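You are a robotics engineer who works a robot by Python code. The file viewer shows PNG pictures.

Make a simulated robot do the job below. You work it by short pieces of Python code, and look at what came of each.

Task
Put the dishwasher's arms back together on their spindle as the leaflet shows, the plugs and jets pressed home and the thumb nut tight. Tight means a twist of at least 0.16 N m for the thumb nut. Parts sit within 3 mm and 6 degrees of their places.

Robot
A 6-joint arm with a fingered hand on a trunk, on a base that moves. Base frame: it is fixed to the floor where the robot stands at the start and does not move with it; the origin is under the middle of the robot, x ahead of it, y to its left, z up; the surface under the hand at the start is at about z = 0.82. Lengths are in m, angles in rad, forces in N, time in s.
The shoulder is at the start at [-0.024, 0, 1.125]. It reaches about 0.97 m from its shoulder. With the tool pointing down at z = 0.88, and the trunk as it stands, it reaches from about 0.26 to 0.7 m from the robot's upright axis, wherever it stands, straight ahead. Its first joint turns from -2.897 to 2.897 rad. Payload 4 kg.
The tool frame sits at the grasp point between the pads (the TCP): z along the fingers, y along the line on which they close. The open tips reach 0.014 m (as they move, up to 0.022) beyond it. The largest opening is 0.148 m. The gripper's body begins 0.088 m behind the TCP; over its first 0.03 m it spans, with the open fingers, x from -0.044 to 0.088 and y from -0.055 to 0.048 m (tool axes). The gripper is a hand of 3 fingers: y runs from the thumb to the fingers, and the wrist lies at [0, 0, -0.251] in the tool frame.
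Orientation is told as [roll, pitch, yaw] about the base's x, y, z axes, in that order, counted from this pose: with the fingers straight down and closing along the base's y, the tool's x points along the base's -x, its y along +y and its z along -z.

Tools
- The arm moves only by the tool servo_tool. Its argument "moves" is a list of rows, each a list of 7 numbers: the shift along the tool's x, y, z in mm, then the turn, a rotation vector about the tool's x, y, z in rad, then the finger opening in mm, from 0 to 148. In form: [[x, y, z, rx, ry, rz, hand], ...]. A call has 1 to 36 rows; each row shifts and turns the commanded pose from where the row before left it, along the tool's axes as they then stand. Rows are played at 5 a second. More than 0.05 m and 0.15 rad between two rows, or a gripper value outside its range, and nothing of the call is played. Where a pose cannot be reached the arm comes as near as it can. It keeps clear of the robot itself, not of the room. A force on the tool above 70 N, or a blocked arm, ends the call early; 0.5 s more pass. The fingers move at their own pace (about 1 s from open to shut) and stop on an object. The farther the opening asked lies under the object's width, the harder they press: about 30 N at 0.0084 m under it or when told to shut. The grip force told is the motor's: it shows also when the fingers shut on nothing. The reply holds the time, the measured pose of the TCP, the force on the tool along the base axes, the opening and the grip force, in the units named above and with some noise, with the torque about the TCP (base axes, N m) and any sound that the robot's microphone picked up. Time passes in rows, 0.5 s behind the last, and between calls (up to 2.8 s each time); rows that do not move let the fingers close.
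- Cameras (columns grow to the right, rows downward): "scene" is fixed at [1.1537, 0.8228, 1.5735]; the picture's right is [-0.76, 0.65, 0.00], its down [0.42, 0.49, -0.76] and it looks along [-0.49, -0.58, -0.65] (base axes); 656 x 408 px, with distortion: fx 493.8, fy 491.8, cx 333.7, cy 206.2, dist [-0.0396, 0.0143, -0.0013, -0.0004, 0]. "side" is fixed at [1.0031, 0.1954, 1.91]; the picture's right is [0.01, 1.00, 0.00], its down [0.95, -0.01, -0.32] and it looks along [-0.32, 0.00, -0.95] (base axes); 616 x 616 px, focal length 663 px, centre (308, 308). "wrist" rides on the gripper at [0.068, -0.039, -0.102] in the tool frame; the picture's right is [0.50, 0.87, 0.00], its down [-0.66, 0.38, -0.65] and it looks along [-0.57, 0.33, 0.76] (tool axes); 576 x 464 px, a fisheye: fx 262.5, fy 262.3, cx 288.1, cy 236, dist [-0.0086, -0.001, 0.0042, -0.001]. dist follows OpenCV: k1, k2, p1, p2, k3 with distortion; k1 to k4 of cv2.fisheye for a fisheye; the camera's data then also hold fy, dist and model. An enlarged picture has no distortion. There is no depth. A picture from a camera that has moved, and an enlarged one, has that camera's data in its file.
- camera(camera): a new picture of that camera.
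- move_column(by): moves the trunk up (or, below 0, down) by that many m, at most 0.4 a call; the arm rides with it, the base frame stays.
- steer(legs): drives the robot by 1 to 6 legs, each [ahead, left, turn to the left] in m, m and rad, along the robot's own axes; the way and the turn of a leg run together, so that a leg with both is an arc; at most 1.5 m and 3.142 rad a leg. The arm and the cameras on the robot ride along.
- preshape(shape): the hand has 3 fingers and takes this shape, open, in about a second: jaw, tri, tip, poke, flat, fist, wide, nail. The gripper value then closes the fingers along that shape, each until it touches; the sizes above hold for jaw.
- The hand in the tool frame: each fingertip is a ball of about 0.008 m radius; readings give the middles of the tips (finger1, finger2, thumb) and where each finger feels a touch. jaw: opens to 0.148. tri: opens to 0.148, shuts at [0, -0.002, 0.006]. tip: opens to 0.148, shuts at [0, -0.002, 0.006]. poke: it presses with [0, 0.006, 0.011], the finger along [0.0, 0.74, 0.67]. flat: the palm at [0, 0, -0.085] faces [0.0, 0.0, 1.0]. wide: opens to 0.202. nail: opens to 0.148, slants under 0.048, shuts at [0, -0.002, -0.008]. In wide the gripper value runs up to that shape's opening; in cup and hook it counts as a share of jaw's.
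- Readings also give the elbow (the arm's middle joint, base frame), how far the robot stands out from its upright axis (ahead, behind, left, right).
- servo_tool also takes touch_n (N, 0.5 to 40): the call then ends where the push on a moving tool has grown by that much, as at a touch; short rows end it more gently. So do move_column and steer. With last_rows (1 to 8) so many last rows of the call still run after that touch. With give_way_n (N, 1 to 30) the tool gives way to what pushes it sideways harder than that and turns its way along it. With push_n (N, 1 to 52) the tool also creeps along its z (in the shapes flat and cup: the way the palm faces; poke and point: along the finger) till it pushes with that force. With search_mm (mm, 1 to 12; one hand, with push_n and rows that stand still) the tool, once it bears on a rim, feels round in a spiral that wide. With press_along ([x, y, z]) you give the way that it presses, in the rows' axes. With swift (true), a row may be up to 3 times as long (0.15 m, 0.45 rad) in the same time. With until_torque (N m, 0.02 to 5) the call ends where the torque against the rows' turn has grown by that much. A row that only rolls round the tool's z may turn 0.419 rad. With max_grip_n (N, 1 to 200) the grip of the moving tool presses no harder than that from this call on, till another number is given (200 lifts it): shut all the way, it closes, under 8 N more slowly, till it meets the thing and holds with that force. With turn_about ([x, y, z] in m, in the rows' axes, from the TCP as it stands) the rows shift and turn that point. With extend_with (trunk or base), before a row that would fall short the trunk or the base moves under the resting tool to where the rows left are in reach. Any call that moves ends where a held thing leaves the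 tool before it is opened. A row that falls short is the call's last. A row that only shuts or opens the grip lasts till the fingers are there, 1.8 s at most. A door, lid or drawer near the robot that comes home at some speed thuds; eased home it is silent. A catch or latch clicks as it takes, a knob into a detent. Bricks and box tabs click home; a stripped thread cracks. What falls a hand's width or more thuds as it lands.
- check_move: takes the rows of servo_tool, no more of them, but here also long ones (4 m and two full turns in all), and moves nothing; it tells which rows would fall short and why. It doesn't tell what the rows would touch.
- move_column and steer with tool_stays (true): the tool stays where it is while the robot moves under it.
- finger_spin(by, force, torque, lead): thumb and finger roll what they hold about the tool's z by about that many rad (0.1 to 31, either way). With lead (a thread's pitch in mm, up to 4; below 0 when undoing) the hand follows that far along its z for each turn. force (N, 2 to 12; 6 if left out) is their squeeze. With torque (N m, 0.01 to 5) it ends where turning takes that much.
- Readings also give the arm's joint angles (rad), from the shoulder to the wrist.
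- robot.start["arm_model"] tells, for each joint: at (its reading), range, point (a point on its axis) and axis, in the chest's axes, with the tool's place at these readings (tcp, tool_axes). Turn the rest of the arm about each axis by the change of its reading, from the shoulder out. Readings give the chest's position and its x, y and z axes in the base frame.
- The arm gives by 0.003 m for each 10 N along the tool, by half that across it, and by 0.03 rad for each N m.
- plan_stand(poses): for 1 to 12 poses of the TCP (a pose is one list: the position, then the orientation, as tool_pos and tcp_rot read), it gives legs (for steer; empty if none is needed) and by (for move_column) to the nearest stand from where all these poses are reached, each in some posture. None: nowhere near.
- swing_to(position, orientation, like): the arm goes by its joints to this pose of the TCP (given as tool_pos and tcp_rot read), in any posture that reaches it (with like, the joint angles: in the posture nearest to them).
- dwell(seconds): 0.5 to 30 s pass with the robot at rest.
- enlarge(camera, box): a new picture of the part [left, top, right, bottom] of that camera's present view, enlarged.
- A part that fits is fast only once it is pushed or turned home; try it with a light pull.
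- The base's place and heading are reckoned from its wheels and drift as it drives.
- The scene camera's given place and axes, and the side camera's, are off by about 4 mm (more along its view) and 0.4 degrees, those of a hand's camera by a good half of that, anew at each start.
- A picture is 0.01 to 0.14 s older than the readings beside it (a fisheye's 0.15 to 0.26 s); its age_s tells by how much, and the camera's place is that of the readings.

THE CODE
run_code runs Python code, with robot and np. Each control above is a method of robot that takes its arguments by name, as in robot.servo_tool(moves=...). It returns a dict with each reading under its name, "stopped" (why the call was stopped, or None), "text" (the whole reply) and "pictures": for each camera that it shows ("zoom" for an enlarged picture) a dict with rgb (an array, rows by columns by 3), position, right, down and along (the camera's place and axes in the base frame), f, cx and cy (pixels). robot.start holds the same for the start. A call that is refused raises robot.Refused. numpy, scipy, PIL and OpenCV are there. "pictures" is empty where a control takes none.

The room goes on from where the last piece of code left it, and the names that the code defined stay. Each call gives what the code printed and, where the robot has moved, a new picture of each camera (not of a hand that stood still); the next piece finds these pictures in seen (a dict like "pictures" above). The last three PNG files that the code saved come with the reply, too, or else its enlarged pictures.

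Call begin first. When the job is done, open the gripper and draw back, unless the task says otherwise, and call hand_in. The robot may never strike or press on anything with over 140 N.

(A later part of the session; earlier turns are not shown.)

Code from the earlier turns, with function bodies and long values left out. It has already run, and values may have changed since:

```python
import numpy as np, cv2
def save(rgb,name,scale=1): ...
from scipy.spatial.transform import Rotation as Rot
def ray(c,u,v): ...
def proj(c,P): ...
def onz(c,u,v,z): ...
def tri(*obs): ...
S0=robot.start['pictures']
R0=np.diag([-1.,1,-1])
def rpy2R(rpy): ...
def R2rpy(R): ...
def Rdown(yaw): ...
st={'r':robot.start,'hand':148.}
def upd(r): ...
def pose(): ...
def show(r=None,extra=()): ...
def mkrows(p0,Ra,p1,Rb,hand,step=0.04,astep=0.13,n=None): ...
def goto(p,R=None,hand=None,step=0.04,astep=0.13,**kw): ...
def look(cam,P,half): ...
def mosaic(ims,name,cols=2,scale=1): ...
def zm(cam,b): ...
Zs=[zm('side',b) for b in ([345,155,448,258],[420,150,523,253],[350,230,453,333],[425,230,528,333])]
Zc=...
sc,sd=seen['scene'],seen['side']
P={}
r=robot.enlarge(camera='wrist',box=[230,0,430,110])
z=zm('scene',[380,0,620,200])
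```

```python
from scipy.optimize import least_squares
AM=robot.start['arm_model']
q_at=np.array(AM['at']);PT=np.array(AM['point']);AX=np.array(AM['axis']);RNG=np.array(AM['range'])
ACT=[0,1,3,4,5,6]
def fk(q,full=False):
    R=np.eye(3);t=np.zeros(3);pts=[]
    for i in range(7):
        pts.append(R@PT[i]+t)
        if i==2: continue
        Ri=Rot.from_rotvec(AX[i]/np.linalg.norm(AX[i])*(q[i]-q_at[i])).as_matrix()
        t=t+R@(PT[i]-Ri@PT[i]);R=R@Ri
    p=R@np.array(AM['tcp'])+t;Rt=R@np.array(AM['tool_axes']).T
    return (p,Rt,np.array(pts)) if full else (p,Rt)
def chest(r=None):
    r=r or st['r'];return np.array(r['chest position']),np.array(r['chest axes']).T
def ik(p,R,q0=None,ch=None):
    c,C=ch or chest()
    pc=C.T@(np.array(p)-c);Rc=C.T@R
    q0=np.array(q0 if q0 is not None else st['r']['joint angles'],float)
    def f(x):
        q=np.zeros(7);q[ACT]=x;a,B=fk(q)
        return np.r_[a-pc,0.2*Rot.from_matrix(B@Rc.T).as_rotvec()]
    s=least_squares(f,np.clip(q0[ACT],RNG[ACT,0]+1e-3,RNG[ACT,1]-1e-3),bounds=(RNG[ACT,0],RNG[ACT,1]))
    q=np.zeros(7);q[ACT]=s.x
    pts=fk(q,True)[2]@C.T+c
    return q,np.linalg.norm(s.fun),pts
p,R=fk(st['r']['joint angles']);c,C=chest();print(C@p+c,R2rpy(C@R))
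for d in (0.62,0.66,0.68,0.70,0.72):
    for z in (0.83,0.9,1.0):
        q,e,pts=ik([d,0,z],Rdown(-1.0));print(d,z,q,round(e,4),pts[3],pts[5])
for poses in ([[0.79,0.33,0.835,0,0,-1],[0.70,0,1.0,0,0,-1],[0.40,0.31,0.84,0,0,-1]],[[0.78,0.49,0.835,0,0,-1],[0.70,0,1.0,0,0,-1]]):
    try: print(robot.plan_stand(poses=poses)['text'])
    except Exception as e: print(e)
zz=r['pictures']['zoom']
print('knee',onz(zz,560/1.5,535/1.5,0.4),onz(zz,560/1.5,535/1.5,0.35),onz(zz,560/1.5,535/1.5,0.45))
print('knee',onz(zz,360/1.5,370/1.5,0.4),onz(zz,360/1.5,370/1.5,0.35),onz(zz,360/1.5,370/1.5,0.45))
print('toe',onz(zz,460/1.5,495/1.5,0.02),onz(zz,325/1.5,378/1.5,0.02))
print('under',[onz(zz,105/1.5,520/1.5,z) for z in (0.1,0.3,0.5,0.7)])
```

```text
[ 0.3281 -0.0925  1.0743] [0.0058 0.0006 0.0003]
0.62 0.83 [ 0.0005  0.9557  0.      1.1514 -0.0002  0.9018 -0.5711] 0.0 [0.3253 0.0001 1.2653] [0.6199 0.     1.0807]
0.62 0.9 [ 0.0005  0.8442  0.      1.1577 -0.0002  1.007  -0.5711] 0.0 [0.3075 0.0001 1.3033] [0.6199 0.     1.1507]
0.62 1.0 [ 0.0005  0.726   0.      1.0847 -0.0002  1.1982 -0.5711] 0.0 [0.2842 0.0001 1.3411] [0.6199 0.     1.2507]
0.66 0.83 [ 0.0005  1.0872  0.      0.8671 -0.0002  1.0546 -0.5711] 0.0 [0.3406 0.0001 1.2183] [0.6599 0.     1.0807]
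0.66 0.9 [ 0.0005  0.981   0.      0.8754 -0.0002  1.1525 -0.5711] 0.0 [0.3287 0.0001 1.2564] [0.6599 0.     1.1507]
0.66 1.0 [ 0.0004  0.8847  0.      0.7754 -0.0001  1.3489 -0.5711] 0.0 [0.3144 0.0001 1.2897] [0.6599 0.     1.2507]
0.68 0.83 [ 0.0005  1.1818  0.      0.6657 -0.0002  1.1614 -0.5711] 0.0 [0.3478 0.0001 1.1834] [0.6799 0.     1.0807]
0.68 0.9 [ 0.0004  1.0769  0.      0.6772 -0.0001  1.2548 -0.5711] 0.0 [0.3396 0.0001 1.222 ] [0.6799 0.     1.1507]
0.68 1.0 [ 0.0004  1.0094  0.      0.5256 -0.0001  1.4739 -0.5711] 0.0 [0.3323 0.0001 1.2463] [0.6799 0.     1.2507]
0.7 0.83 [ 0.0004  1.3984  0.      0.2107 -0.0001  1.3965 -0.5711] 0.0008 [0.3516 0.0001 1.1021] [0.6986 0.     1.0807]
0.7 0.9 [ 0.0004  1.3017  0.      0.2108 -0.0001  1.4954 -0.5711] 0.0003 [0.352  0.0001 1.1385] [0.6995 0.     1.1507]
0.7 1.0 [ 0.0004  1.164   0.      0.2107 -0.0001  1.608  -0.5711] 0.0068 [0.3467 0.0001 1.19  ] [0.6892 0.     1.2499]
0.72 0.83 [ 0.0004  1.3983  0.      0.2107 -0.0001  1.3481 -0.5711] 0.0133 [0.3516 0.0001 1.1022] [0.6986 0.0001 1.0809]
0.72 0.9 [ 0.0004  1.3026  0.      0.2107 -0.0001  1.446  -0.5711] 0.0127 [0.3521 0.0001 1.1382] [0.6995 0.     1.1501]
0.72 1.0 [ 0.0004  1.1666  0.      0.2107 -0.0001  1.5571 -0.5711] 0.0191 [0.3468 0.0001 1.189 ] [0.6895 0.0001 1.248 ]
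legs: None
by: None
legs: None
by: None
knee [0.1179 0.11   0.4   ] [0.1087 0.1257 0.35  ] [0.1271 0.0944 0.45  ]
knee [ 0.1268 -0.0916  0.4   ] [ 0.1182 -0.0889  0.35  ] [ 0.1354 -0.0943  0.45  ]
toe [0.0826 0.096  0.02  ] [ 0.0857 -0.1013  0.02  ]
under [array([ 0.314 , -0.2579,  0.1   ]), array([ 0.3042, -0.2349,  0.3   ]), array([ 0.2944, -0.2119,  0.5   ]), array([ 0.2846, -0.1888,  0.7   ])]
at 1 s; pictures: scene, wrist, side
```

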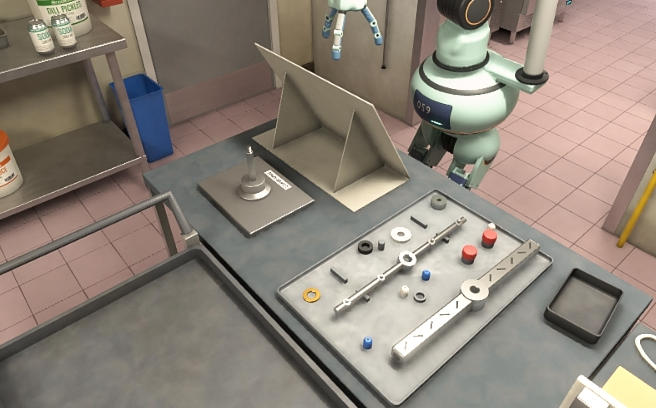

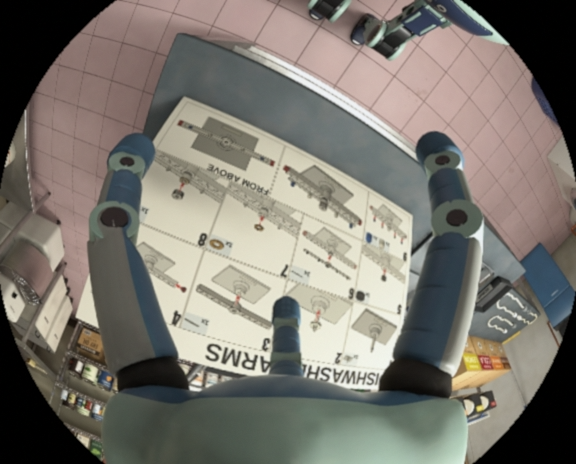

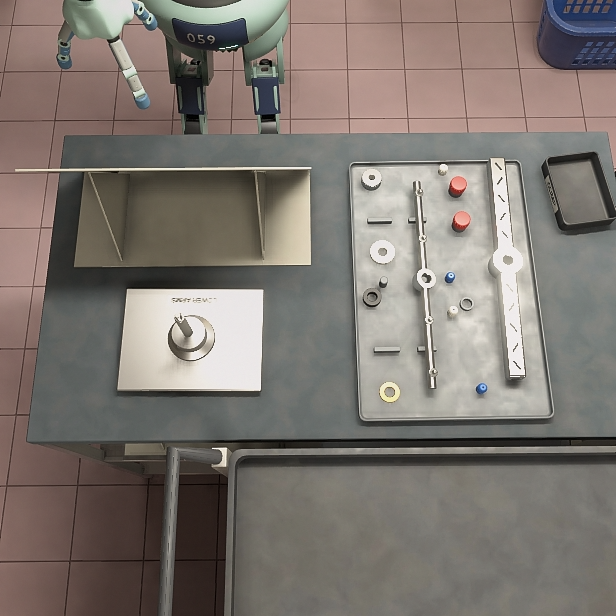

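```python
r=goto([0.33,0.05,1.17],Rdown(0))
def grip(w,n=1,**kw):
    st['hand']=w
    r=upd(robot.servo_tool(moves=[[0,0,0,0,0,0,float(w)]]*n,**kw)); return r
TIPS={}
for sh in ('jaw','tip','nail','tri'):
    r=upd(robot.preshape(shape=sh))
    for w in (100,60,45,30,15,0):
        r=grip(w)
        TIPS[sh,w]=np.array(r['fingertips'])
        print(sh,w,r['width'],r['fingertips'],r['gripper_force'])
        if w==30:
            TIPS[sh,'im']=r['pictures']['wrist']['rgb'] if 'wrist' in r['pictures'] else robot.camera(camera='wrist')['pictures']['wrist']['rgb']
mosaic([TIPS[s,'im'] for s in ('jaw','tip','nail','tri')],'a.png')
show(); print(r['text'])
```

```text
t 2.6 pos [0.3317 0.0538 1.1695] rot [-0.015 -0.005 -0.001] F [-0.1, 0.2, 0.5] T [-0.01, -0.01, 0.01] w 0.148 g 0.1 stop None
jaw 100 0.0984 [[0.049, 0.0288, 0.0056], [-0.0494, 0.0284, 0.0065], [-0.0009, -0.0581, 0.0063]] 0.1
jaw 60 0.0591 [[0.0307, 0.018, 0.0049], [-0.0306, 0.0178, 0.0053], [0.0001, -0.0366, 0.0044]] 0.0
jaw 45 0.0449 [[0.0263, 0.015, 0.0048], [-0.0267, 0.015, 0.0049], [0.0002, -0.03, 0.0067]] 0.0
jaw 30 0.0305 [[0.0181, 0.0101, 0.0038], [-0.0173, 0.0083, 0.0036], [0.0002, -0.0195, 0.0058]] 0.1
jaw 15 0.0147 [[0.0119, 0.0057, 0.005], [-0.0126, 0.0074, 0.0048], [0.0, -0.0151, 0.005]] 0.0
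jaw 0 0.0001 [[0.0061, 0.0038, 0.0064], [-0.006, 0.004, 0.0068], [0.0003, -0.0066, 0.0055]] 29.3
tip 100 0.0994 [[0.0506, 0.0297, 0.0059], [-0.0494, 0.0294, 0.006], [0.0004, -0.0581, 0.0056]] 0.1
tip 60 0.061 [[0.0329, 0.0198, 0.0064], [-0.0322, 0.019, 0.0061], [0.0003, -0.0373, 0.0059]] 0.1
tip 45 0.0448 [[0.0249, 0.0143, 0.0048], [-0.0251, 0.0149, 0.0065], [0.0003, -0.0295, 0.0058]] 0.1
tip 30 0.0278 [[0.0166, 0.0092, 0.0045], [-0.0161, 0.0086, 0.0051], [-0.0006, -0.02, 0.0057]] 0.1
tip 15 0.0154 [[0.0058, 0.0029, 0.0009], [-0.0054, 0.0012, 0.0018], [0.0004, -0.0092, 0.0011]] 0.0
tip 0 0.0001 [[0.0054, 0.0026, 0.0064], [-0.0043, 0.0025, 0.0063], [-0.0004, -0.0041, 0.0064]] 30.3
nail 100 0.098 [[0.0504, 0.0293, 0.0056], [-0.0494, 0.0292, 0.0055], [-0.0002, -0.0583, 0.0059]] 0.1
nail 60 0.0587 [[0.0303, 0.0172, -0.0012], [-0.0296, 0.0181, -0.0005], [0.0005, -0.037, -0.001]] 0.0
nail 45 0.0467 [[0.0258, 0.0151, -0.0085], [-0.0257, 0.015, -0.0074], [-0.0004, -0.03, -0.0086]] 0.1
nail 30 0.0281 [[0.0189, 0.0115, -0.0085], [-0.019, 0.0111, -0.0084], [-0.0003, -0.0235, -0.008]] 0.1
nail 15 0.0154 [[0.0126, 0.0071, -0.0086], [-0.0136, 0.0069, -0.0094], [-0.0001, -0.0164, -0.0084]] 0.1
nail 0 0.0 [[0.0051, 0.0031, -0.0082], [-0.006, 0.0041, -0.0076], [0.0003, -0.0071, -0.0085]] 30.0
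tri 100 0.098 [[0.0494, 0.0291, 0.0057], [-0.0501, 0.0282, 0.0057], [-0.0003, -0.0581, 0.006]] 0.1
tri 60 0.0565 [[0.0308, 0.018, 0.0058], [-0.0304, 0.018, 0.0059], [0.0002, -0.0367, 0.0055]] 0.1
tri 45 0.0455 [[0.0263, 0.0153, 0.0059], [-0.0257, 0.0153, 0.0054], [0.0002, -0.0304, 0.0066]] 0.0
tri 30 0.0286 [[0.0134, 0.0083, 0.0031], [-0.0135, 0.0092, 0.0027], [-0.0001, -0.0181, 0.0035]] 0.1
tri 15 0.0164 [[0.0089, 0.0055, 0.0026], [-0.0087, 0.0048, 0.0032], [-0.0003, -0.0125, 0.0036]] 0.0
tri 0 0.0001 [[0.005, 0.0032, 0.0059], [-0.0052, 0.0035, 0.0064], [0.0, -0.0058, 0.0049]] 30.0
t 37.5 pos [0.3317 0.0533 1.1691] rot [-0.01  -0.003  0.   ] F [0.1, 0.1, -0.5] T [0.0, -0.01, 0.01] w 0.0001 g 30.0 stop None
clock: 37.5
tool_pos: [0.3317, 0.0533, 1.1691]
tcp_rot: [-0.01, -0.003, 0.0]
wrist_force: [0.1, 0.1, -0.5]
mean force: [0.0, -0.13, 0.06]
wrist_torque: [0.0, -0.01, 0.01]
width: 0.0001
gripper_force: 30.0
shape: tri
fingertips: [[0.005, 0.0032, 0.0059], [-0.0052, 0.0035, 0.0064], [0.0, -0.0058, 0.0049]]
joint angles: [-0.173, -0.176, 0.0, 1.96, -0.033, 1.225, -1.386]
elbow: [-0.0008, -0.0067, 1.5008]
joints allow a turn about the tool's z of: [4.363, -1.571]
trunk travel left (down, up): [-0.275, 0.042]
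robot x, y, heading: [-0.0021, -0.0046, 0.002]
stands out: [0.382, 0.278, 0.33, 0.26]
chest position: [-0.0539, 0.0006, 1.1292]
chest axes: [[0.9912, 0.0, -0.1322], [0.0, 1.0, 0.0], [0.1322, 0.0, 0.9912]]
at 38 s; pictures: scene, wrist, side, a.png
```

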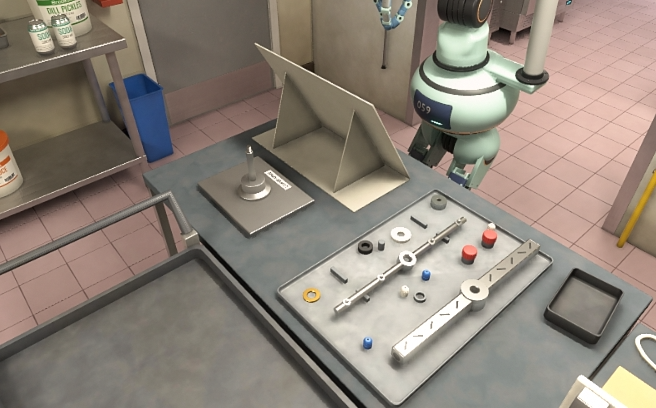

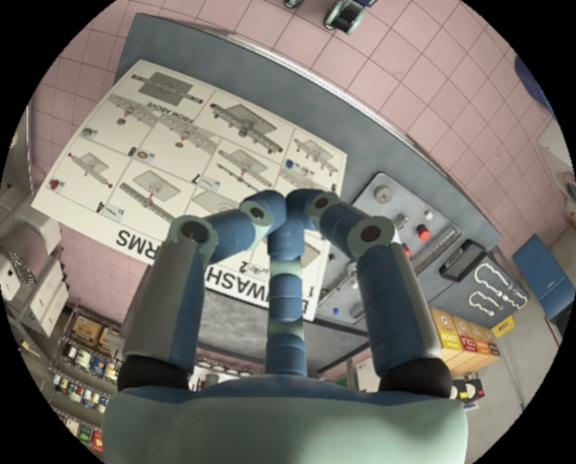

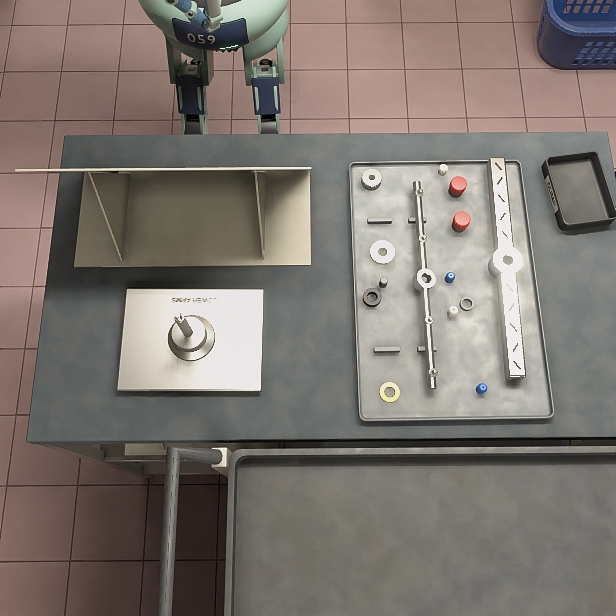

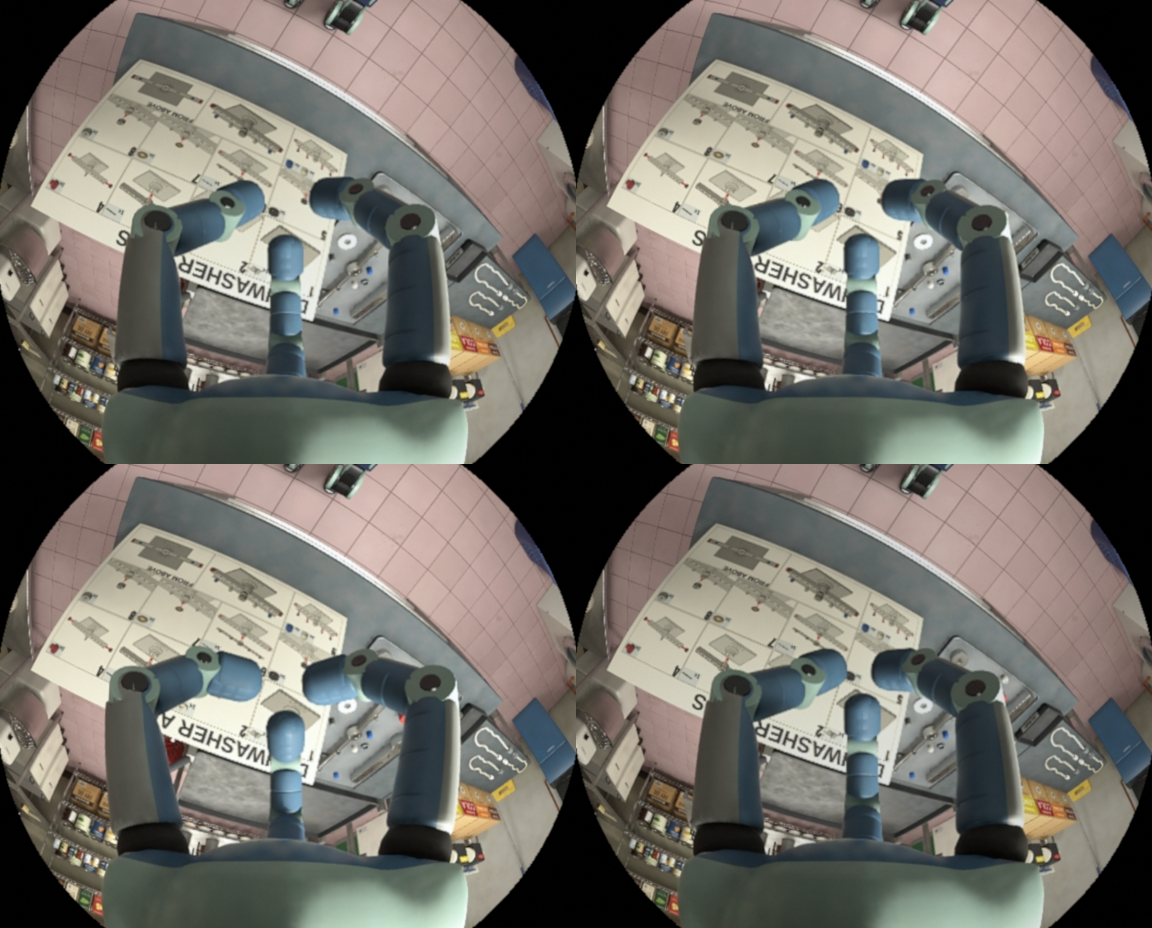

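```python
r=upd(robot.preshape(shape='jaw')); st['hand']=148.
r=upd(robot.steer(legs=[[0.0,0.25,0.0]])); show(r,['robot x, y, heading','stands out'])
r=upd(robot.steer(legs=[[0.11,0.0,0.0]],touch_n=10)); show(r,['robot x, y, heading','stands out','chest position','chest axes'])
print(r['text'])
```

```text
t 41.4 pos [0.3331 0.3058 1.1698] rot [-0.01  -0.003  0.002] F [0.5, 0.1, 0.3] T [-0.03, 0.05, 0.03] w 0.1478 g 0.0 stop None
   robot x, y, heading [0.0007, 0.25, 0.004]
   stands out [0.415, 0.278, 0.33, 0.26]
t 44.1 pos [0.4423 0.3061 1.1691] rot [-0.009 -0.002  0.006] F [0.0, 0.3, -0.2] T [0.01, -0.01, -0.03] w 0.1478 g 0.2 stop None
   robot x, y, heading [0.1105, 0.2522, 0.001]
   stands out [0.415, 0.278, 0.33, 0.26]
   chest position [0.0578, 0.2524, 1.1289]
   chest axes [[0.9911, 0.0057, -0.1327], [-0.0058, 1.0, 0.0], [0.1327, 0.0008, 0.9912]]
clock: 44.1
tool_pos: [0.4423, 0.3061, 1.1691]
tcp_rot: [-0.009, -0.002, 0.006]
wrist_force: [0.0, 0.3, -0.2]
wrist_torque: [0.01, -0.01, -0.03]
width: 0.1478
gripper_force: 0.2
shape: jaw
fingertips: [[0.0711, 0.0411, 0.0056], [-0.0713, 0.0408, 0.0061], [-0.0001, -0.0816, 0.0059]]
joint angles: [-0.173, -0.175, 0.0, 1.96, -0.033, 1.225, -1.388]
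elbow: [0.1115, 0.245, 1.5009]
trunk travel left (down, up): [-0.275, 0.042]
robot x, y, heading: [0.1105, 0.2522, 0.001]
stands out: [0.415, 0.278, 0.33, 0.26]
chest position: [0.0578, 0.2524, 1.1289]
chest axes: [[0.9911, 0.0057, -0.1327], [-0.0058, 1.0, 0.0], [0.1327, 0.0008, 0.9912]]
at 44 s; pictures: scene, wrist, side
```

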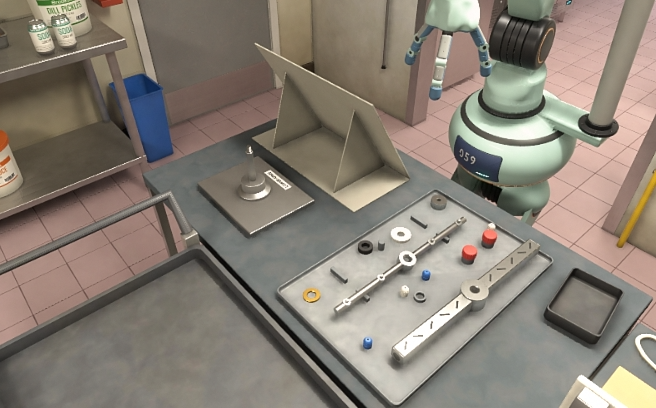

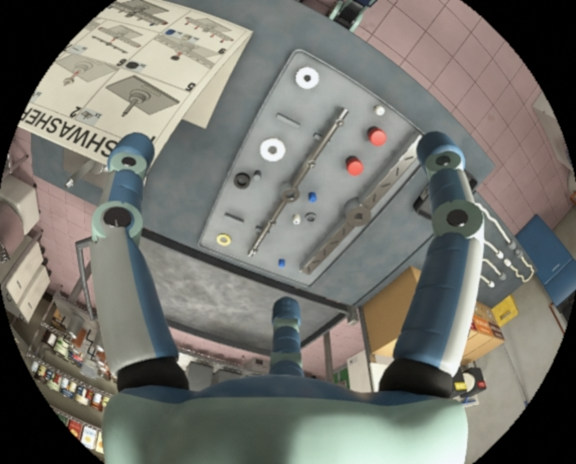

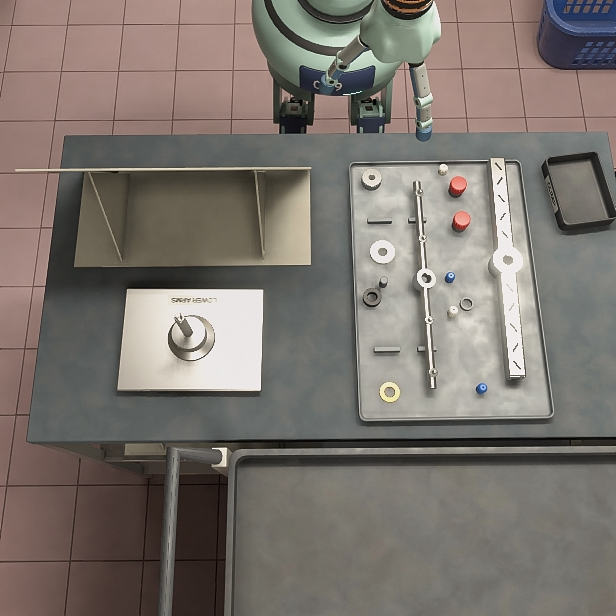

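```python
r=goto([0.56,0.42,1.0],Rdown(0))
for i in range(4):
    r=upd(robot.dwell(seconds=0.5)); c=robot.camera(camera='wrist')
    print(c.keys() if i==0 else '')
    c=c['pictures']['wrist']
    print(r['tool_pos'],r['tcp_rot'],r['joint angles'],c['position'],c['right'],c['along'],r['chest position'])
```

```text
t 45.8 pos [0.5611 0.4198 0.9994] rot [-0.005  0.004 -0.002] F [0.1, -0.8, 0.4] T [-0.03, 0.04, -0.01] w 0.1478 g 0.0 stop None
dict_keys(['stopped', 'text', 'taken', 'pictures'])
[0.5615, 0.4202, 0.9998] [0.0, -0.001, -0.003] [-0.349, 0.368, 0.0, 1.752, -0.058, 0.895, -1.178] [0.495  0.3811 1.1025] [-0.4973  0.8676 -0.0003] [ 0.5686  0.3256 -0.7555] [0.0567, 0.2512, 1.1287]

[0.5616, 0.4202, 0.9998] [0.0, -0.001, -0.003] [-0.349, 0.368, 0.0, 1.752, -0.058, 0.895, -1.178] [0.495  0.3811 1.1025] [-0.4974  0.8675 -0.0004] [ 0.5687  0.3257 -0.7554] [0.0568, 0.2513, 1.1287]

[0.5616, 0.4202, 0.9998] [0.0, -0.001, -0.003] [-0.349, 0.368, 0.0, 1.752, -0.058, 0.895, -1.178] [0.4951 0.3811 1.1025] [-0.4974  0.8675 -0.0004] [ 0.5687  0.3256 -0.7554] [0.0568, 0.2513, 1.1287]

[0.5616, 0.4202, 0.9997] [0.0, -0.001, -0.003] [-0.349, 0.368, 0.0, 1.752, -0.058, 0.895, -1.178] [0.4951 0.3811 1.1025] [-0.4974  0.8675 -0.0004] [ 0.5687  0.3256 -0.7554] [0.0568, 0.2513, 1.1287]
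at 48 s; pictures: scene, wrist, side
```

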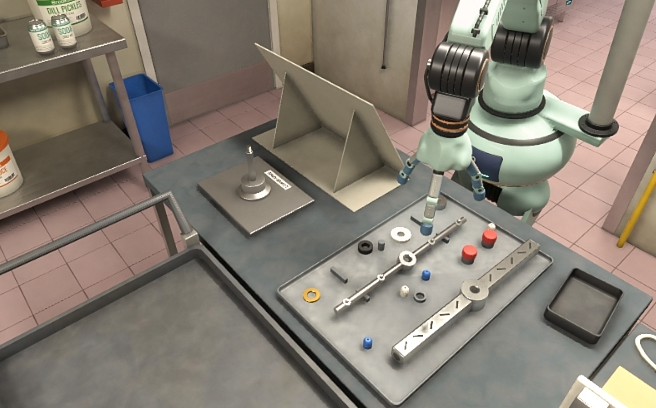

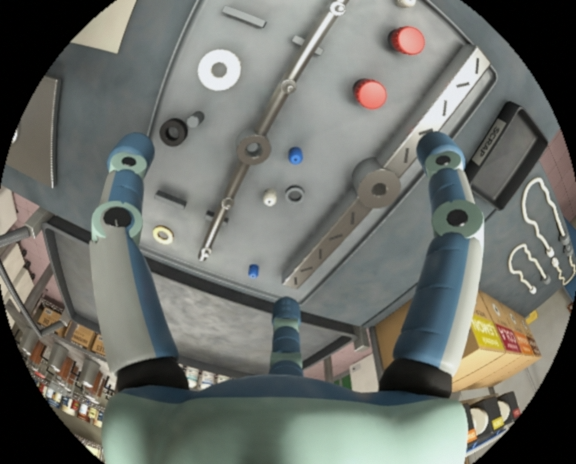

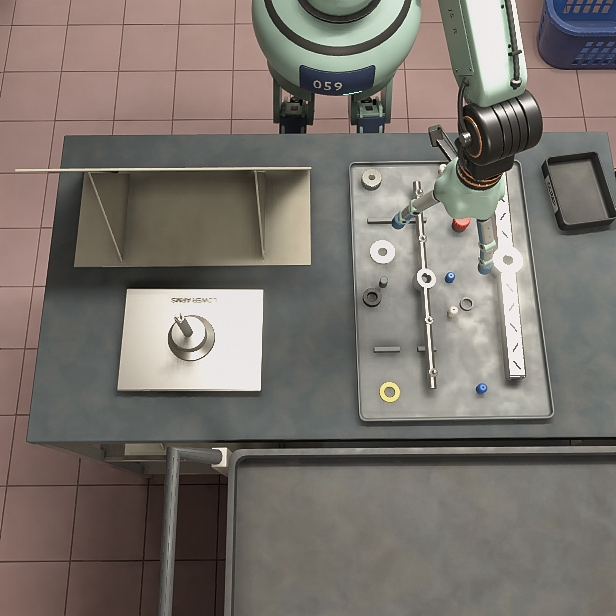

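```python
def settle(t=0.6):
    return upd(robot.dwell(seconds=t))
def wcam():
    return robot.camera(camera='wrist')['pictures']['wrist']
def zoomat(c,cam,Pw,half):
    u,v=proj(c,Pw)[0]
    h,w=c['rgb'].shape[:2]
    hh=half*h/w
    if u<5 or v<5 or u>w-5 or v>h-5: return None
    u=np.clip(u,half,w-half);v=np.clip(v,hh,h-hh)
    return zm(cam,[u-half,v-hh,u+half,v+hh])
LM={'b1':P['b1'][0],'w2':P['w2'][0],'w1':P['w1'][0],'b2':np.array([0.781,0.492,0.847])}
views=[]
for (x,y,z,yaw) in [(0.62,0.44,0.92,0),(0.62,0.44,0.92,-1.0),(0.62,0.44,0.92,-2.0),(0.62,0.44,0.92,-3.1),(0.62,0.44,0.92,-4.0),(0.60,0.44,1.0,-3.0),(0.55,0.44,0.98,-1.5),(0.60,0.44,0.92,0.8)]:
    p0,Ra=pose()
    y0=st.get('yaw',0.0)
    n=int(np.ceil(abs(yaw-y0)/2.5))
    for k in range(1,max(n,1)+1):
        goto(p0+(np.array([x,y,z])-p0)*k/max(n,1),Rdown(y0+(yaw-y0)*k/max(n,1)))
    st['yaw']=yaw
    r=settle(1.0); c=wcam()
    v={'c':c,'r':r,'z':{}}
    for k,Pw in LM.items():
        zz=zoomat(c,'wrist',Pw,40)
        if zz is not None: v['z'][k]=zz
    views.append(v)
ims=[]
for v in views:
    for k in LM:
        ims.append(cv2.resize(v['z'][k]['rgb'],(192,192)) if k in v['z'] else np.zeros((192,192,3),np.uint8))
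mosaic(ims,'a.png',cols=8)
print({a:b for a,b in views[0]['z']['b1'].items() if a!='rgb'},views[0]['z']['b1']['rgb'].shape)
save(views[0]['z']['b1']['rgb'],'b.png')
```

```text
t 48.9 pos [0.6184 0.4413 0.9213] rot [-0.001  0.002 -0.003] F [-0.6, 0.4, 1.1] T [0.01, 0.01, 0.0] w 0.1478 g 0.1 stop None
t 52.0 pos [0.6198 0.4416 0.9188] rot [-0.002 -0.001 -1.002] F [1.3, 0.6, -1.0] T [-0.01, -0.01, 0.02] w 0.1478 g 0.0 stop None
t 55.0 pos [0.6215 0.4374 0.9206] rot [ 0.002  0.004 -2.001] F [-0.1, 0.1, -0.4] T [0.03, 0.03, 0.03] w 0.1478 g 0.1 stop None
t 58.1 pos [0.6211 0.4406 0.9183] rot [-0.001  0.003 -3.101] F [-0.5, -0.5, -0.1] T [-0.01, -0.01, 0.02] w 0.1478 g 0.1 stop None
t 61.0 pos [0.6187 0.4406 0.9207] rot [0.007 0.    2.273] F [0.5, -0.6, 0.0] T [-0.01, -0.03, -0.02] w 0.1478 g 0.1 stop None
t 63.9 pos [0.5984 0.4378 1.0004] rot [-0.003  0.01  -2.996] F [-0.4, -0.3, -0.6] T [-0.01, 0.06, 0.02] w 0.1478 g 0.1 stop None
t 67.7 pos [0.5511 0.4414 0.9824] rot [-0.003 -0.002 -1.494] F [-0.1, -0.3, 0.4] T [0.02, 0.0, -0.01] w 0.1478 g 0.0 stop None
t 72.6 pos [0.6001 0.4402 0.9174] rot [0.001 0.005 0.804] F [-0.5, -0.5, 1.0] T [0.01, 0.01, -0.02] w 0.1478 g 0.2 stop None
{'position': array([0.5497, 0.4015, 1.0233]), 'right': array([-0.503 ,  0.8643,  0.0008]), 'down': array([0.6548, 0.3805, 0.653 ]), 'along': array([ 0.5641,  0.329 , -0.7573]), 'f': 1681.6, 'cx': 120.9, 'cy': 1013.7, 'age_s': 0.157} (576, 576, 3)
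at 74 s; pictures: scene, wrist, side, a.png, b.png
```

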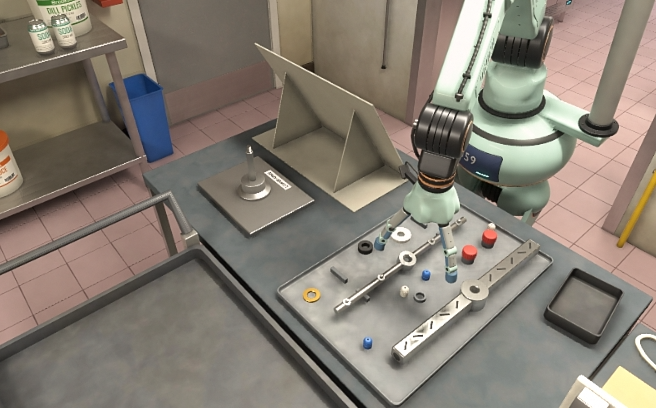

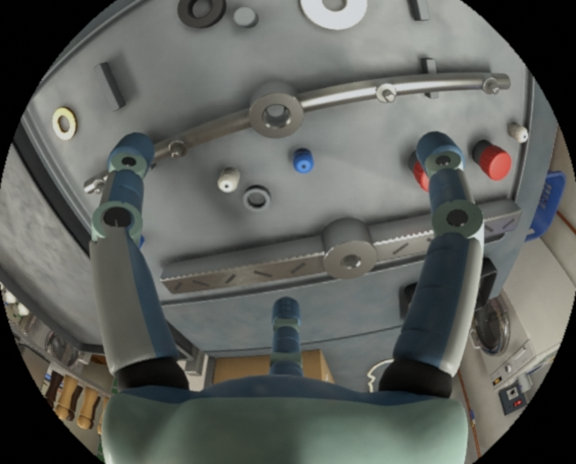

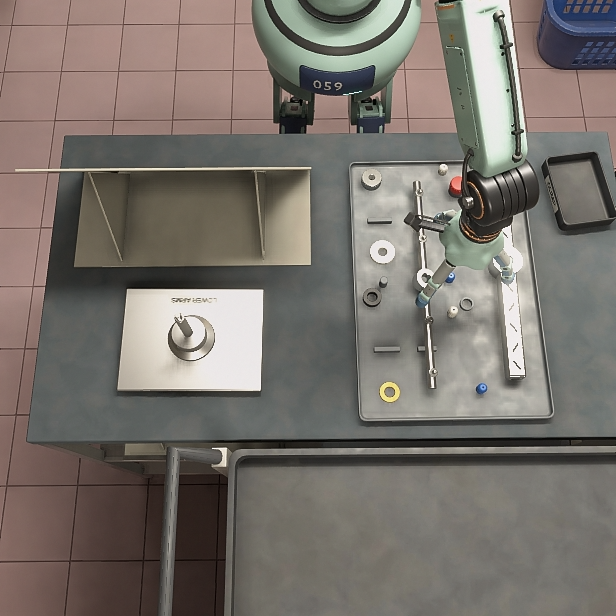

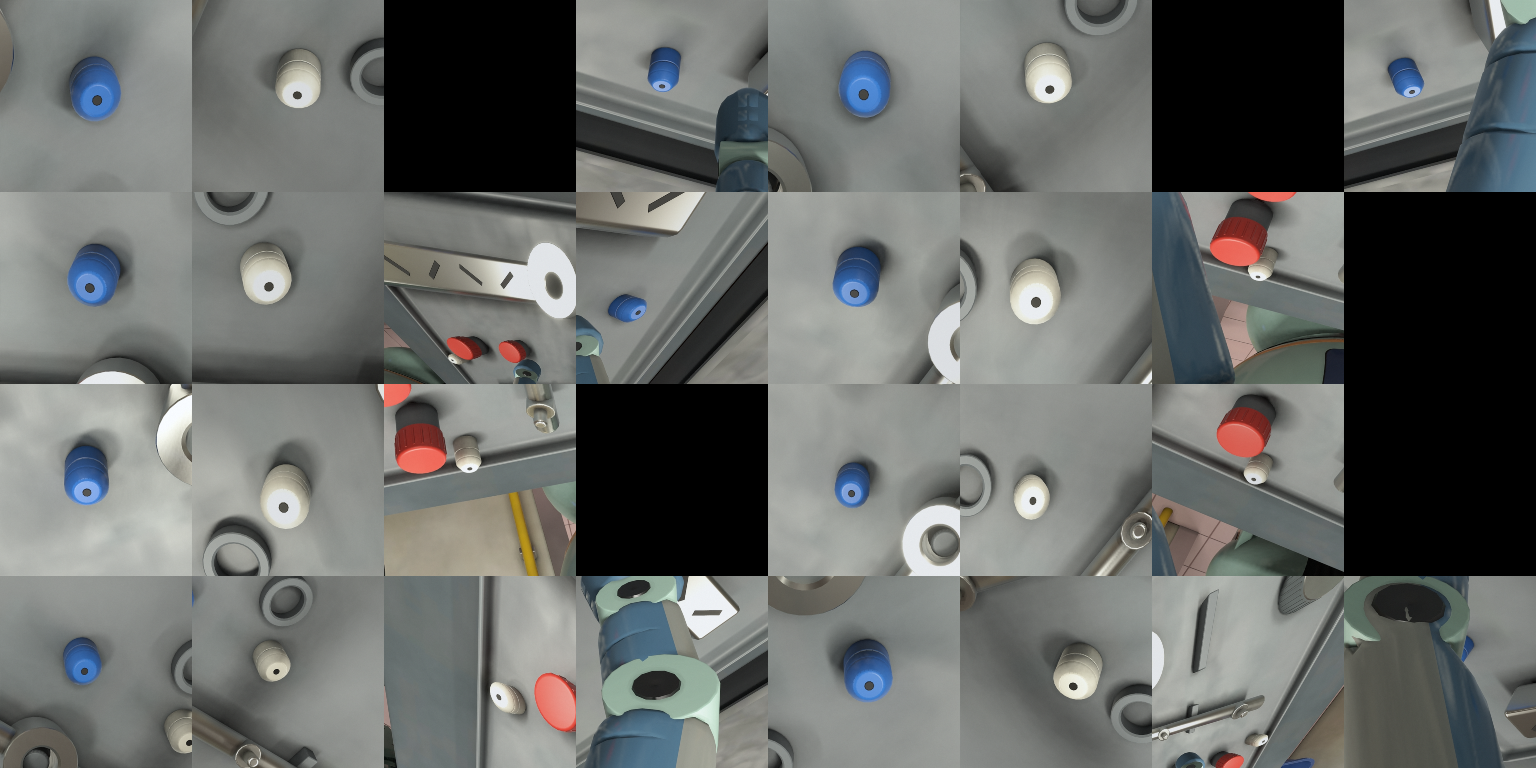

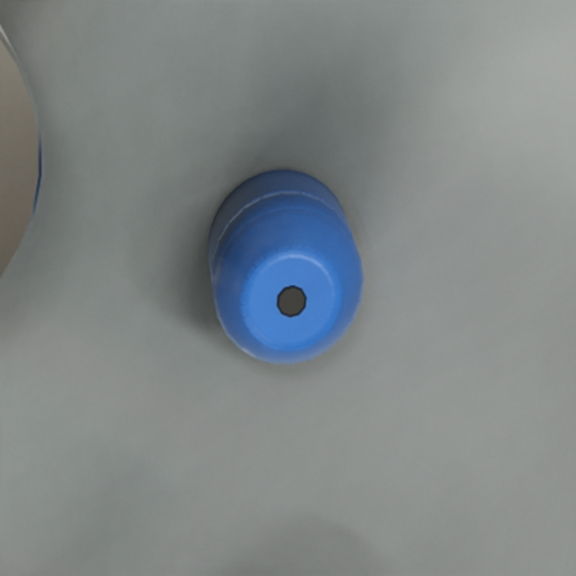

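```python
def dot(z,u,v,rad=22):
    g=z['rgb'].astype(float).max(axis=2)
    u=int(round(u));v=int(round(v))
    sub=g[max(v-rad,0):v+rad+1,max(u-rad,0):u+rad+1]
    ou,ov=max(u-rad,0),max(v-rad,0)
    cy,cx=v-ov,u-ou
    loc=sub[cy-5:cy+6,cx-5:cx+6]
    lo=np.percentile(loc,15);hi=np.percentile(sub,75)
    m=(sub<(lo+hi)/2).astype(np.uint8)
    n,lab,stt,cen=cv2.connectedComponentsWithStats(m)
    k=min(range(1,n),key=lambda i:np.hypot(cen[i][0]-cx,cen[i][1]-cy))
    return cen[k][0]+ou,cen[k][1]+ov,stt[k][4]
seeds={(0,'b1'):(97,100),(0,'w2'):(297,95),(0,'b2'):(662,86),(1,'b1'):(863,94),(1,'w2'):(1049,89),(1,'b2'):(1412,92),
(2,'b1'):(90,288),(2,'w2'):(269,286),(2,'b2'):(638,312),(3,'b1'):(854,293),(3,'w2'):(1036,302),(3,'w1'):(1259,277),
(4,'b1'):(87,492),(4,'w2'):(284,507),(4,'w1'):(469,468),(5,'b1'):(851,493),(5,'w2'):(1033,501),(5,'w1'):(1253,479),
(6,'b1'):(84,671),(6,'w2'):(276,671),(6,'w1'):(499,697),(7,'b1'):(869,686),(7,'w2'):(1073,686)}
obs=[]
for (i,k),(u,v) in seeds.items():
    z=views[i]['z'][k]
    d=dot(z,(u%192)*3+1,(v%192)*3+1,24 if k in('b1','w2') else 12)
    obs.append((i,k,z,d[0],d[1]))
# nominal camera in tool frame
def camR(c): return np.array([c['right'],c['down'],c['along']]).T
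TC=[];RC=[]
for v in views:
    p=np.array(v['r']['tool_pos']);R=rpy2R(v['r']['tcp_rot'])
    TC.append(R.T@(v['c']['position']-p));RC.append(R.T@camR(v['c']))
tc=np.mean(TC,0);Rc=Rot.from_matrix(RC).mean().as_matrix();print(tc,np.std(TC,0),Rc.T)
def corr(c,x):
    d=dict(c);R=camR(c);R2=R@Rot.from_rotvec(x[3:6]).as_matrix()
    d['position']=np.array(c['position'])+R@x[:3];d['right'],d['down'],d['along']=R2.T
    return d
keys=list(LM)
def res(x):
    out=[]
    for i,k,z,u,v in obs:
        o,d=ray(corr(z,x[:6]),u+x[-2],v+x[-1]);Pw=x[6+3*keys.index(k):9+3*keys.index(k)]
        e=(Pw-o)-d*((Pw-o)@d);out+=list(e*1000)
    return np.r_[out,x[:3]/0.003*0.3,x[3:6]/0.005*0.3,x[-2:]*2]
s=least_squares(res,np.r_[np.zeros(6),np.concatenate([LM[k] for k in keys]),0,0],x_scale='jac')
XC=s.x[:6];print(XC,s.x[-2:]);print({k:s.x[6+3*i:9+3*i] for i,k in enumerate(keys)})
for o,e in zip(obs,res(s.x)[:-8].reshape(-1,3)): print(o[:2],e)
J=s.jac;print(np.sqrt(np.diag(np.linalg.inv(J.T@J)))[:9]*0.3)
```

```text
[ 0.0681 -0.0395 -0.1026] [0.001  0.0004 0.0006] [[ 0.5007  0.8656  0.0002]
 [-0.655   0.3791 -0.6536]
 [-0.5659  0.3271  0.7568]]
[ 0.001  -0.0016 -0.0023  0.0013  0.0008  0.0054] [ 0.0122 -0.0214]
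{'b1': array([0.588 , 0.4463, 0.843 ]), 'w2': array([0.6507, 0.4471, 0.8429]), 'w1': array([0.3741, 0.4466, 0.8418]), 'b2': array([0.7863, 0.4863, 0.8406])}
(0, 'b1') [0.3087 0.2768 0.1385]
(0, 'w2') [0.3815 0.2842 0.2894]
(0, 'b2') [ 0.2532 -0.3657  0.1594]
(1, 'b1') [ 0.1709  0.4513 -0.0432]
(1, 'w2') [0.3766 0.4455 0.1361]
(1, 'b2') [0.1216 0.4472 0.1791]
(2, 'b1') [ 0.0122 -0.2797  0.1101]
(2, 'w2') [-0.1149 -0.2218  0.065 ]
(2, 'b2') [-0.3748 -0.0815 -0.3386]
(3, 'b1') [-0.5908  0.2603  0.2824]
(3, 'w2') [-0.7983  0.3161  0.1112]
(3, 'w1') [-0.1037 -0.2105  0.2231]
(4, 'b1') [-0.0295  0.2904  0.0717]
(4, 'w2') [0.1549 0.2522 0.0091]
(4, 'w1') [ 0.0269 -0.0585 -0.0587]
(5, 'b1') [ 0.5718 -0.3867 -0.1058]
(5, 'w2') [ 0.6479 -0.4362  0.034 ]
(5, 'w1') [ 0.0657 -0.1638 -0.0473]
(6, 'b1') [-0.3167  0.0621 -0.1228]
(6, 'w2') [-0.5842 -0.054  -0.3352]
(6, 'w1') [ 0.0111  0.4328 -0.1172]
(7, 'b1') [-0.1267 -0.6746 -0.3309]
(7, 'w2') [-0.0636 -0.5861 -0.3096]
[0.0004 0.002  0.0023 0.0015 0.0021 0.0022 0.0001 0.0001 0.003 ]
at 74 s; pictures: none, as the robot has not moved
```

```python
for v,t,Rr in zip(views,TC,RC):
    print(t,Rot.from_matrix(Rc.T@Rr).as_rotvec(),v['r']['tool_pos'],v['r']['tcp_rot'],v['c']['position'],v['z']['b1']['position'],v['z']['w2']['position'],v['r']['chest position'])
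for i in range(5):
    r=upd(robot.dwell(seconds=0.5)); c=wcam()
    p,R=pose()
    print(r['tool_pos'],r['tcp_rot'],c['position'],R.T@(c['position']-p),r['chest position'])
```

```text
[ 0.0685 -0.0394 -0.1017] [ 0.0008 -0.0008  0.0024] [0.618, 0.4412, 0.9216] [0.0, 0.0, 0.005] [0.5497 0.4015 1.0233] [0.5497 0.4015 1.0233] [0.5497 0.4015 1.0233] [0.0568, 0.2513, 1.1287]
[ 0.0657 -0.0399 -0.1021] [ 0.0005 -0.0006  0.0011] [0.6197, 0.4415, 0.9189] [-0.002, -0.001, -1.002] [0.5508 0.4756 1.021 ] [0.5508 0.4756 1.021 ] [0.5508 0.4756 1.021 ] [0.0568, 0.2513, 1.1287]
[ 0.0689 -0.0397 -0.102 ] [-0.0031  0.0012  0.    ] [0.6216, 0.4374, 0.9205] [0.0, 0.005, -2.001] [0.614  0.5161 1.0228] [0.614  0.5161 1.0228] [0.614  0.5161 1.0228] [0.0568, 0.2513, 1.1287]
[ 0.069  -0.0386 -0.1036] [ 0.0008 -0.0032  0.001 ] [0.621, 0.4405, 0.9184] [0.001, 0.002, -3.097] [0.688  0.4822 1.0221] [0.688  0.4822 1.0221] [0.688  0.4822 1.0221] [0.0568, 0.2513, 1.1287]
[ 0.0686 -0.0396 -0.1031] [ 0.      0.0024 -0.002 ] [0.6187, 0.4404, 0.9203] [0.007, 0.0, 2.275] [0.6938 0.4142 1.0231] [0.6938 0.4142 1.0231] [0.6938 0.4142 1.0231] [0.0568, 0.2513, 1.1287]
[ 0.0685 -0.0398 -0.1025] [ 0.001   0.0015 -0.0008] [0.5987, 0.4378, 1.0] [-0.005, 0.006, -2.999] [0.6603 0.4863 1.1031] [0.6603 0.4863 1.1031] [0.6603 0.4863 1.1031] [0.0568, 0.2513, 1.1287]
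[ 0.0677 -0.0394 -0.1023] [-0.0007 -0.0011 -0.0027] [0.5514, 0.4413, 0.9824] [-0.001, 0.001, -1.498] [0.5073 0.5059 1.0848] [0.5073 0.5059 1.0848] [0.5073 0.5059 1.0848] [0.0568, 0.2513, 1.1287]
[ 0.0682 -0.0399 -0.1033] [0.0008 0.0005 0.0009] [0.6, 0.4403, 0.9177] [0.002, 0.001, 0.801] [0.5814 0.3635 1.021 ] [0.5814 0.3635 1.021 ] [0.5814 0.3635 1.021 ] [0.0568, 0.2513, 1.1287]
[0.6, 0.4403, 0.9177] [0.002, 0.001, 0.801] [0.5813 0.3634 1.0209] [ 0.0683 -0.0399 -0.1032] [0.0568, 0.2513, 1.1287]
[0.6, 0.4403, 0.9177] [0.002, 0.001, 0.801] [0.5813 0.3634 1.0209] [ 0.0683 -0.0399 -0.1032] [0.0568, 0.2513, 1.1287]
[0.6, 0.4403, 0.9177] [0.002, 0.001, 0.801] [0.5814 0.3635 1.0209] [ 0.0682 -0.0399 -0.1032] [0.0568, 0.2513, 1.1287]
[0.6, 0.4403, 0.9177] [0.002, 0.001, 0.801] [0.5814 0.3635 1.0209] [ 0.0682 -0.0399 -0.1032] [0.0568, 0.2513, 1.1287]
[0.6, 0.4403, 0.9177] [0.002, 0.001, 0.801] [0.5813 0.3635 1.0209] [ 0.0683 -0.0398 -0.1032] [0.0568, 0.2513, 1.1287]
at 76 s; pictures: scene, wrist, side
```

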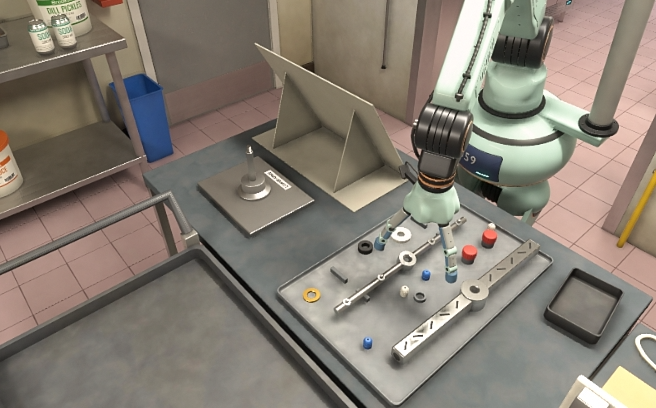

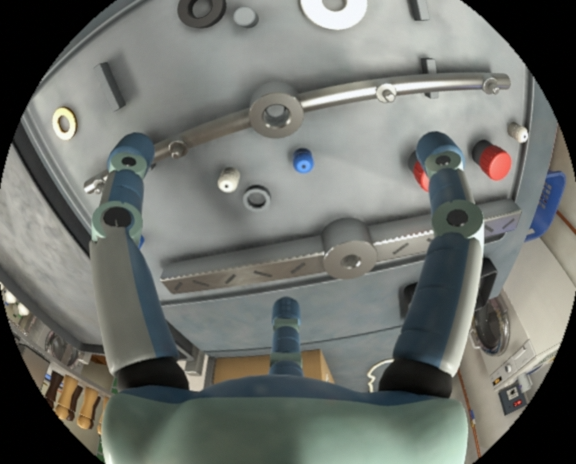

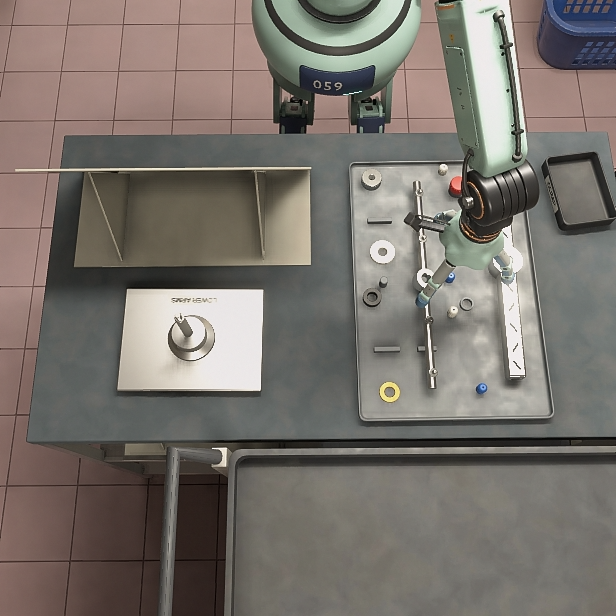

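```python
tc=np.array([0.0681,-0.0393,-0.1025])
TCS=[]
def cc(c): return corr(c,XC)
def cpose(c=None):
    c=c or wcam()
    R=camR(c)@Rc.T
    U,_,Vt=np.linalg.svd(R);R=U@Vt
    return np.array(c['position'])-R@tc,R
def pose():
    c=wcam();p,R=cpose(c)
    r=st['r'];Rr=rpy2R(r['tcp_rot'])
    return p,R
def yawnow():
    y=R2rpy(pose()[1])[2]
    return y+2*np.pi*np.round((st['yaw']-y)/(2*np.pi))
def go(p,yaw=None,hand=None,fine=0,**kw):
    p=np.array(p,float)
    p0,Ra=pose();y0=yawnow()
    if yaw is None: yaw=st['yaw']
    n=max(1,int(np.ceil(abs(yaw-y0)/2.5)))
    for k in range(1,n+1):
        r=goto(p0+(p-p0)*k/n,Rdown(y0+(yaw-y0)*k/n),hand,**kw)
        if r['stopped']: break
    st['yaw']=yaw
    if not r['stopped']:
        for i in range(fine): r=trim(p,Rdown(yaw))
    return r
def trim(p,R,tolp=0.0004,tolr=0.004):
    r=settle(0.5);p0,Ra=pose()
    if np.linalg.norm(p0-p)<tolp and np.linalg.norm(Rot.from_matrix(Ra.T@R).as_rotvec())<tolr: return r
    r=upd(robot.servo_tool(moves=mkrows(p0,Ra,p,R,st['hand'])));return r
def where():
    p,R=pose();print('  true-ish',p,R2rpy(R));return p,R
def snap(Pw,half=45,dw=0.8):
    if dw: settle(dw)
    c=wcam();z=zoomat(cc(c),'wrist',Pw,half)
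    return cc(z) if z is not None else None
SP=np.array([0.70,0.005,0.96])
go([0.62,0.36,1.10],-0.5,hand=120)
go([0.68,0.20,1.10],-0.5)
go([0.69,0.02,1.06],-0.5)
show(extra=['elbow','joint angles'])
sv=[]
sv.append(snap(SP-[0,0,0.04],70))
go([0.69,0.02,1.04],-2.0); sv.append(snap(SP-[0,0,0.04],70))
go([0.69,0.02,1.04],-3.6); sv.append(snap(SP-[0,0,0.04],70))
mosaic([z['rgb'] for z in sv],'a.png',cols=3)
```

```text
t 78.9 pos [0.6187 0.3599 1.098 ] rot [-0.001 -0.005 -0.502] F [-0.6, -0.7, 0.4] T [-0.01, 0.0, 0.02] w 0.119 g 0.1 stop None
t 80.5 pos [0.6783 0.2004 1.1005] rot [-0.001 -0.005 -0.5  ] F [0.8, 0.3, 0.2] T [0.02, 0.01, -0.03] w 0.119 g 0.0 stop None
t 82.1 pos [0.6912 0.0191 1.0609] rot [ 0.002  0.003 -0.497] F [0.1, 0.5, -0.4] T [0.04, 0.02, -0.03] w 0.119 g 0.2 stop None
t 82.1 pos [0.6912 0.0191 1.0609] rot [ 0.002  0.003 -0.497] F [0.1, 0.5, -0.4] T [0.04, 0.02, -0.03] w 0.119 g 0.2 stop None
   elbow [0.3689, 0.1503, 1.3489]
   joint angles [0.393, 0.71, 0.0, 0.956, 0.054, 1.356, -1.468]
t 85.7 pos [0.6908 0.0208 1.0398] rot [-0.003  0.    -1.999] F [1.0, -1.2, 0.1] T [0.03, -0.01, -0.01] w 0.119 g 0.1 stop None
t 89.5 pos [0.6891 0.0197 1.0407] rot [ 0.003 -0.001  2.677] F [0.6, 0.2, -0.6] T [-0.01, 0.05, 0.01] w 0.119 g 0.1 stop None
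at 90 s; pictures: scene, wrist, side, a.png
```

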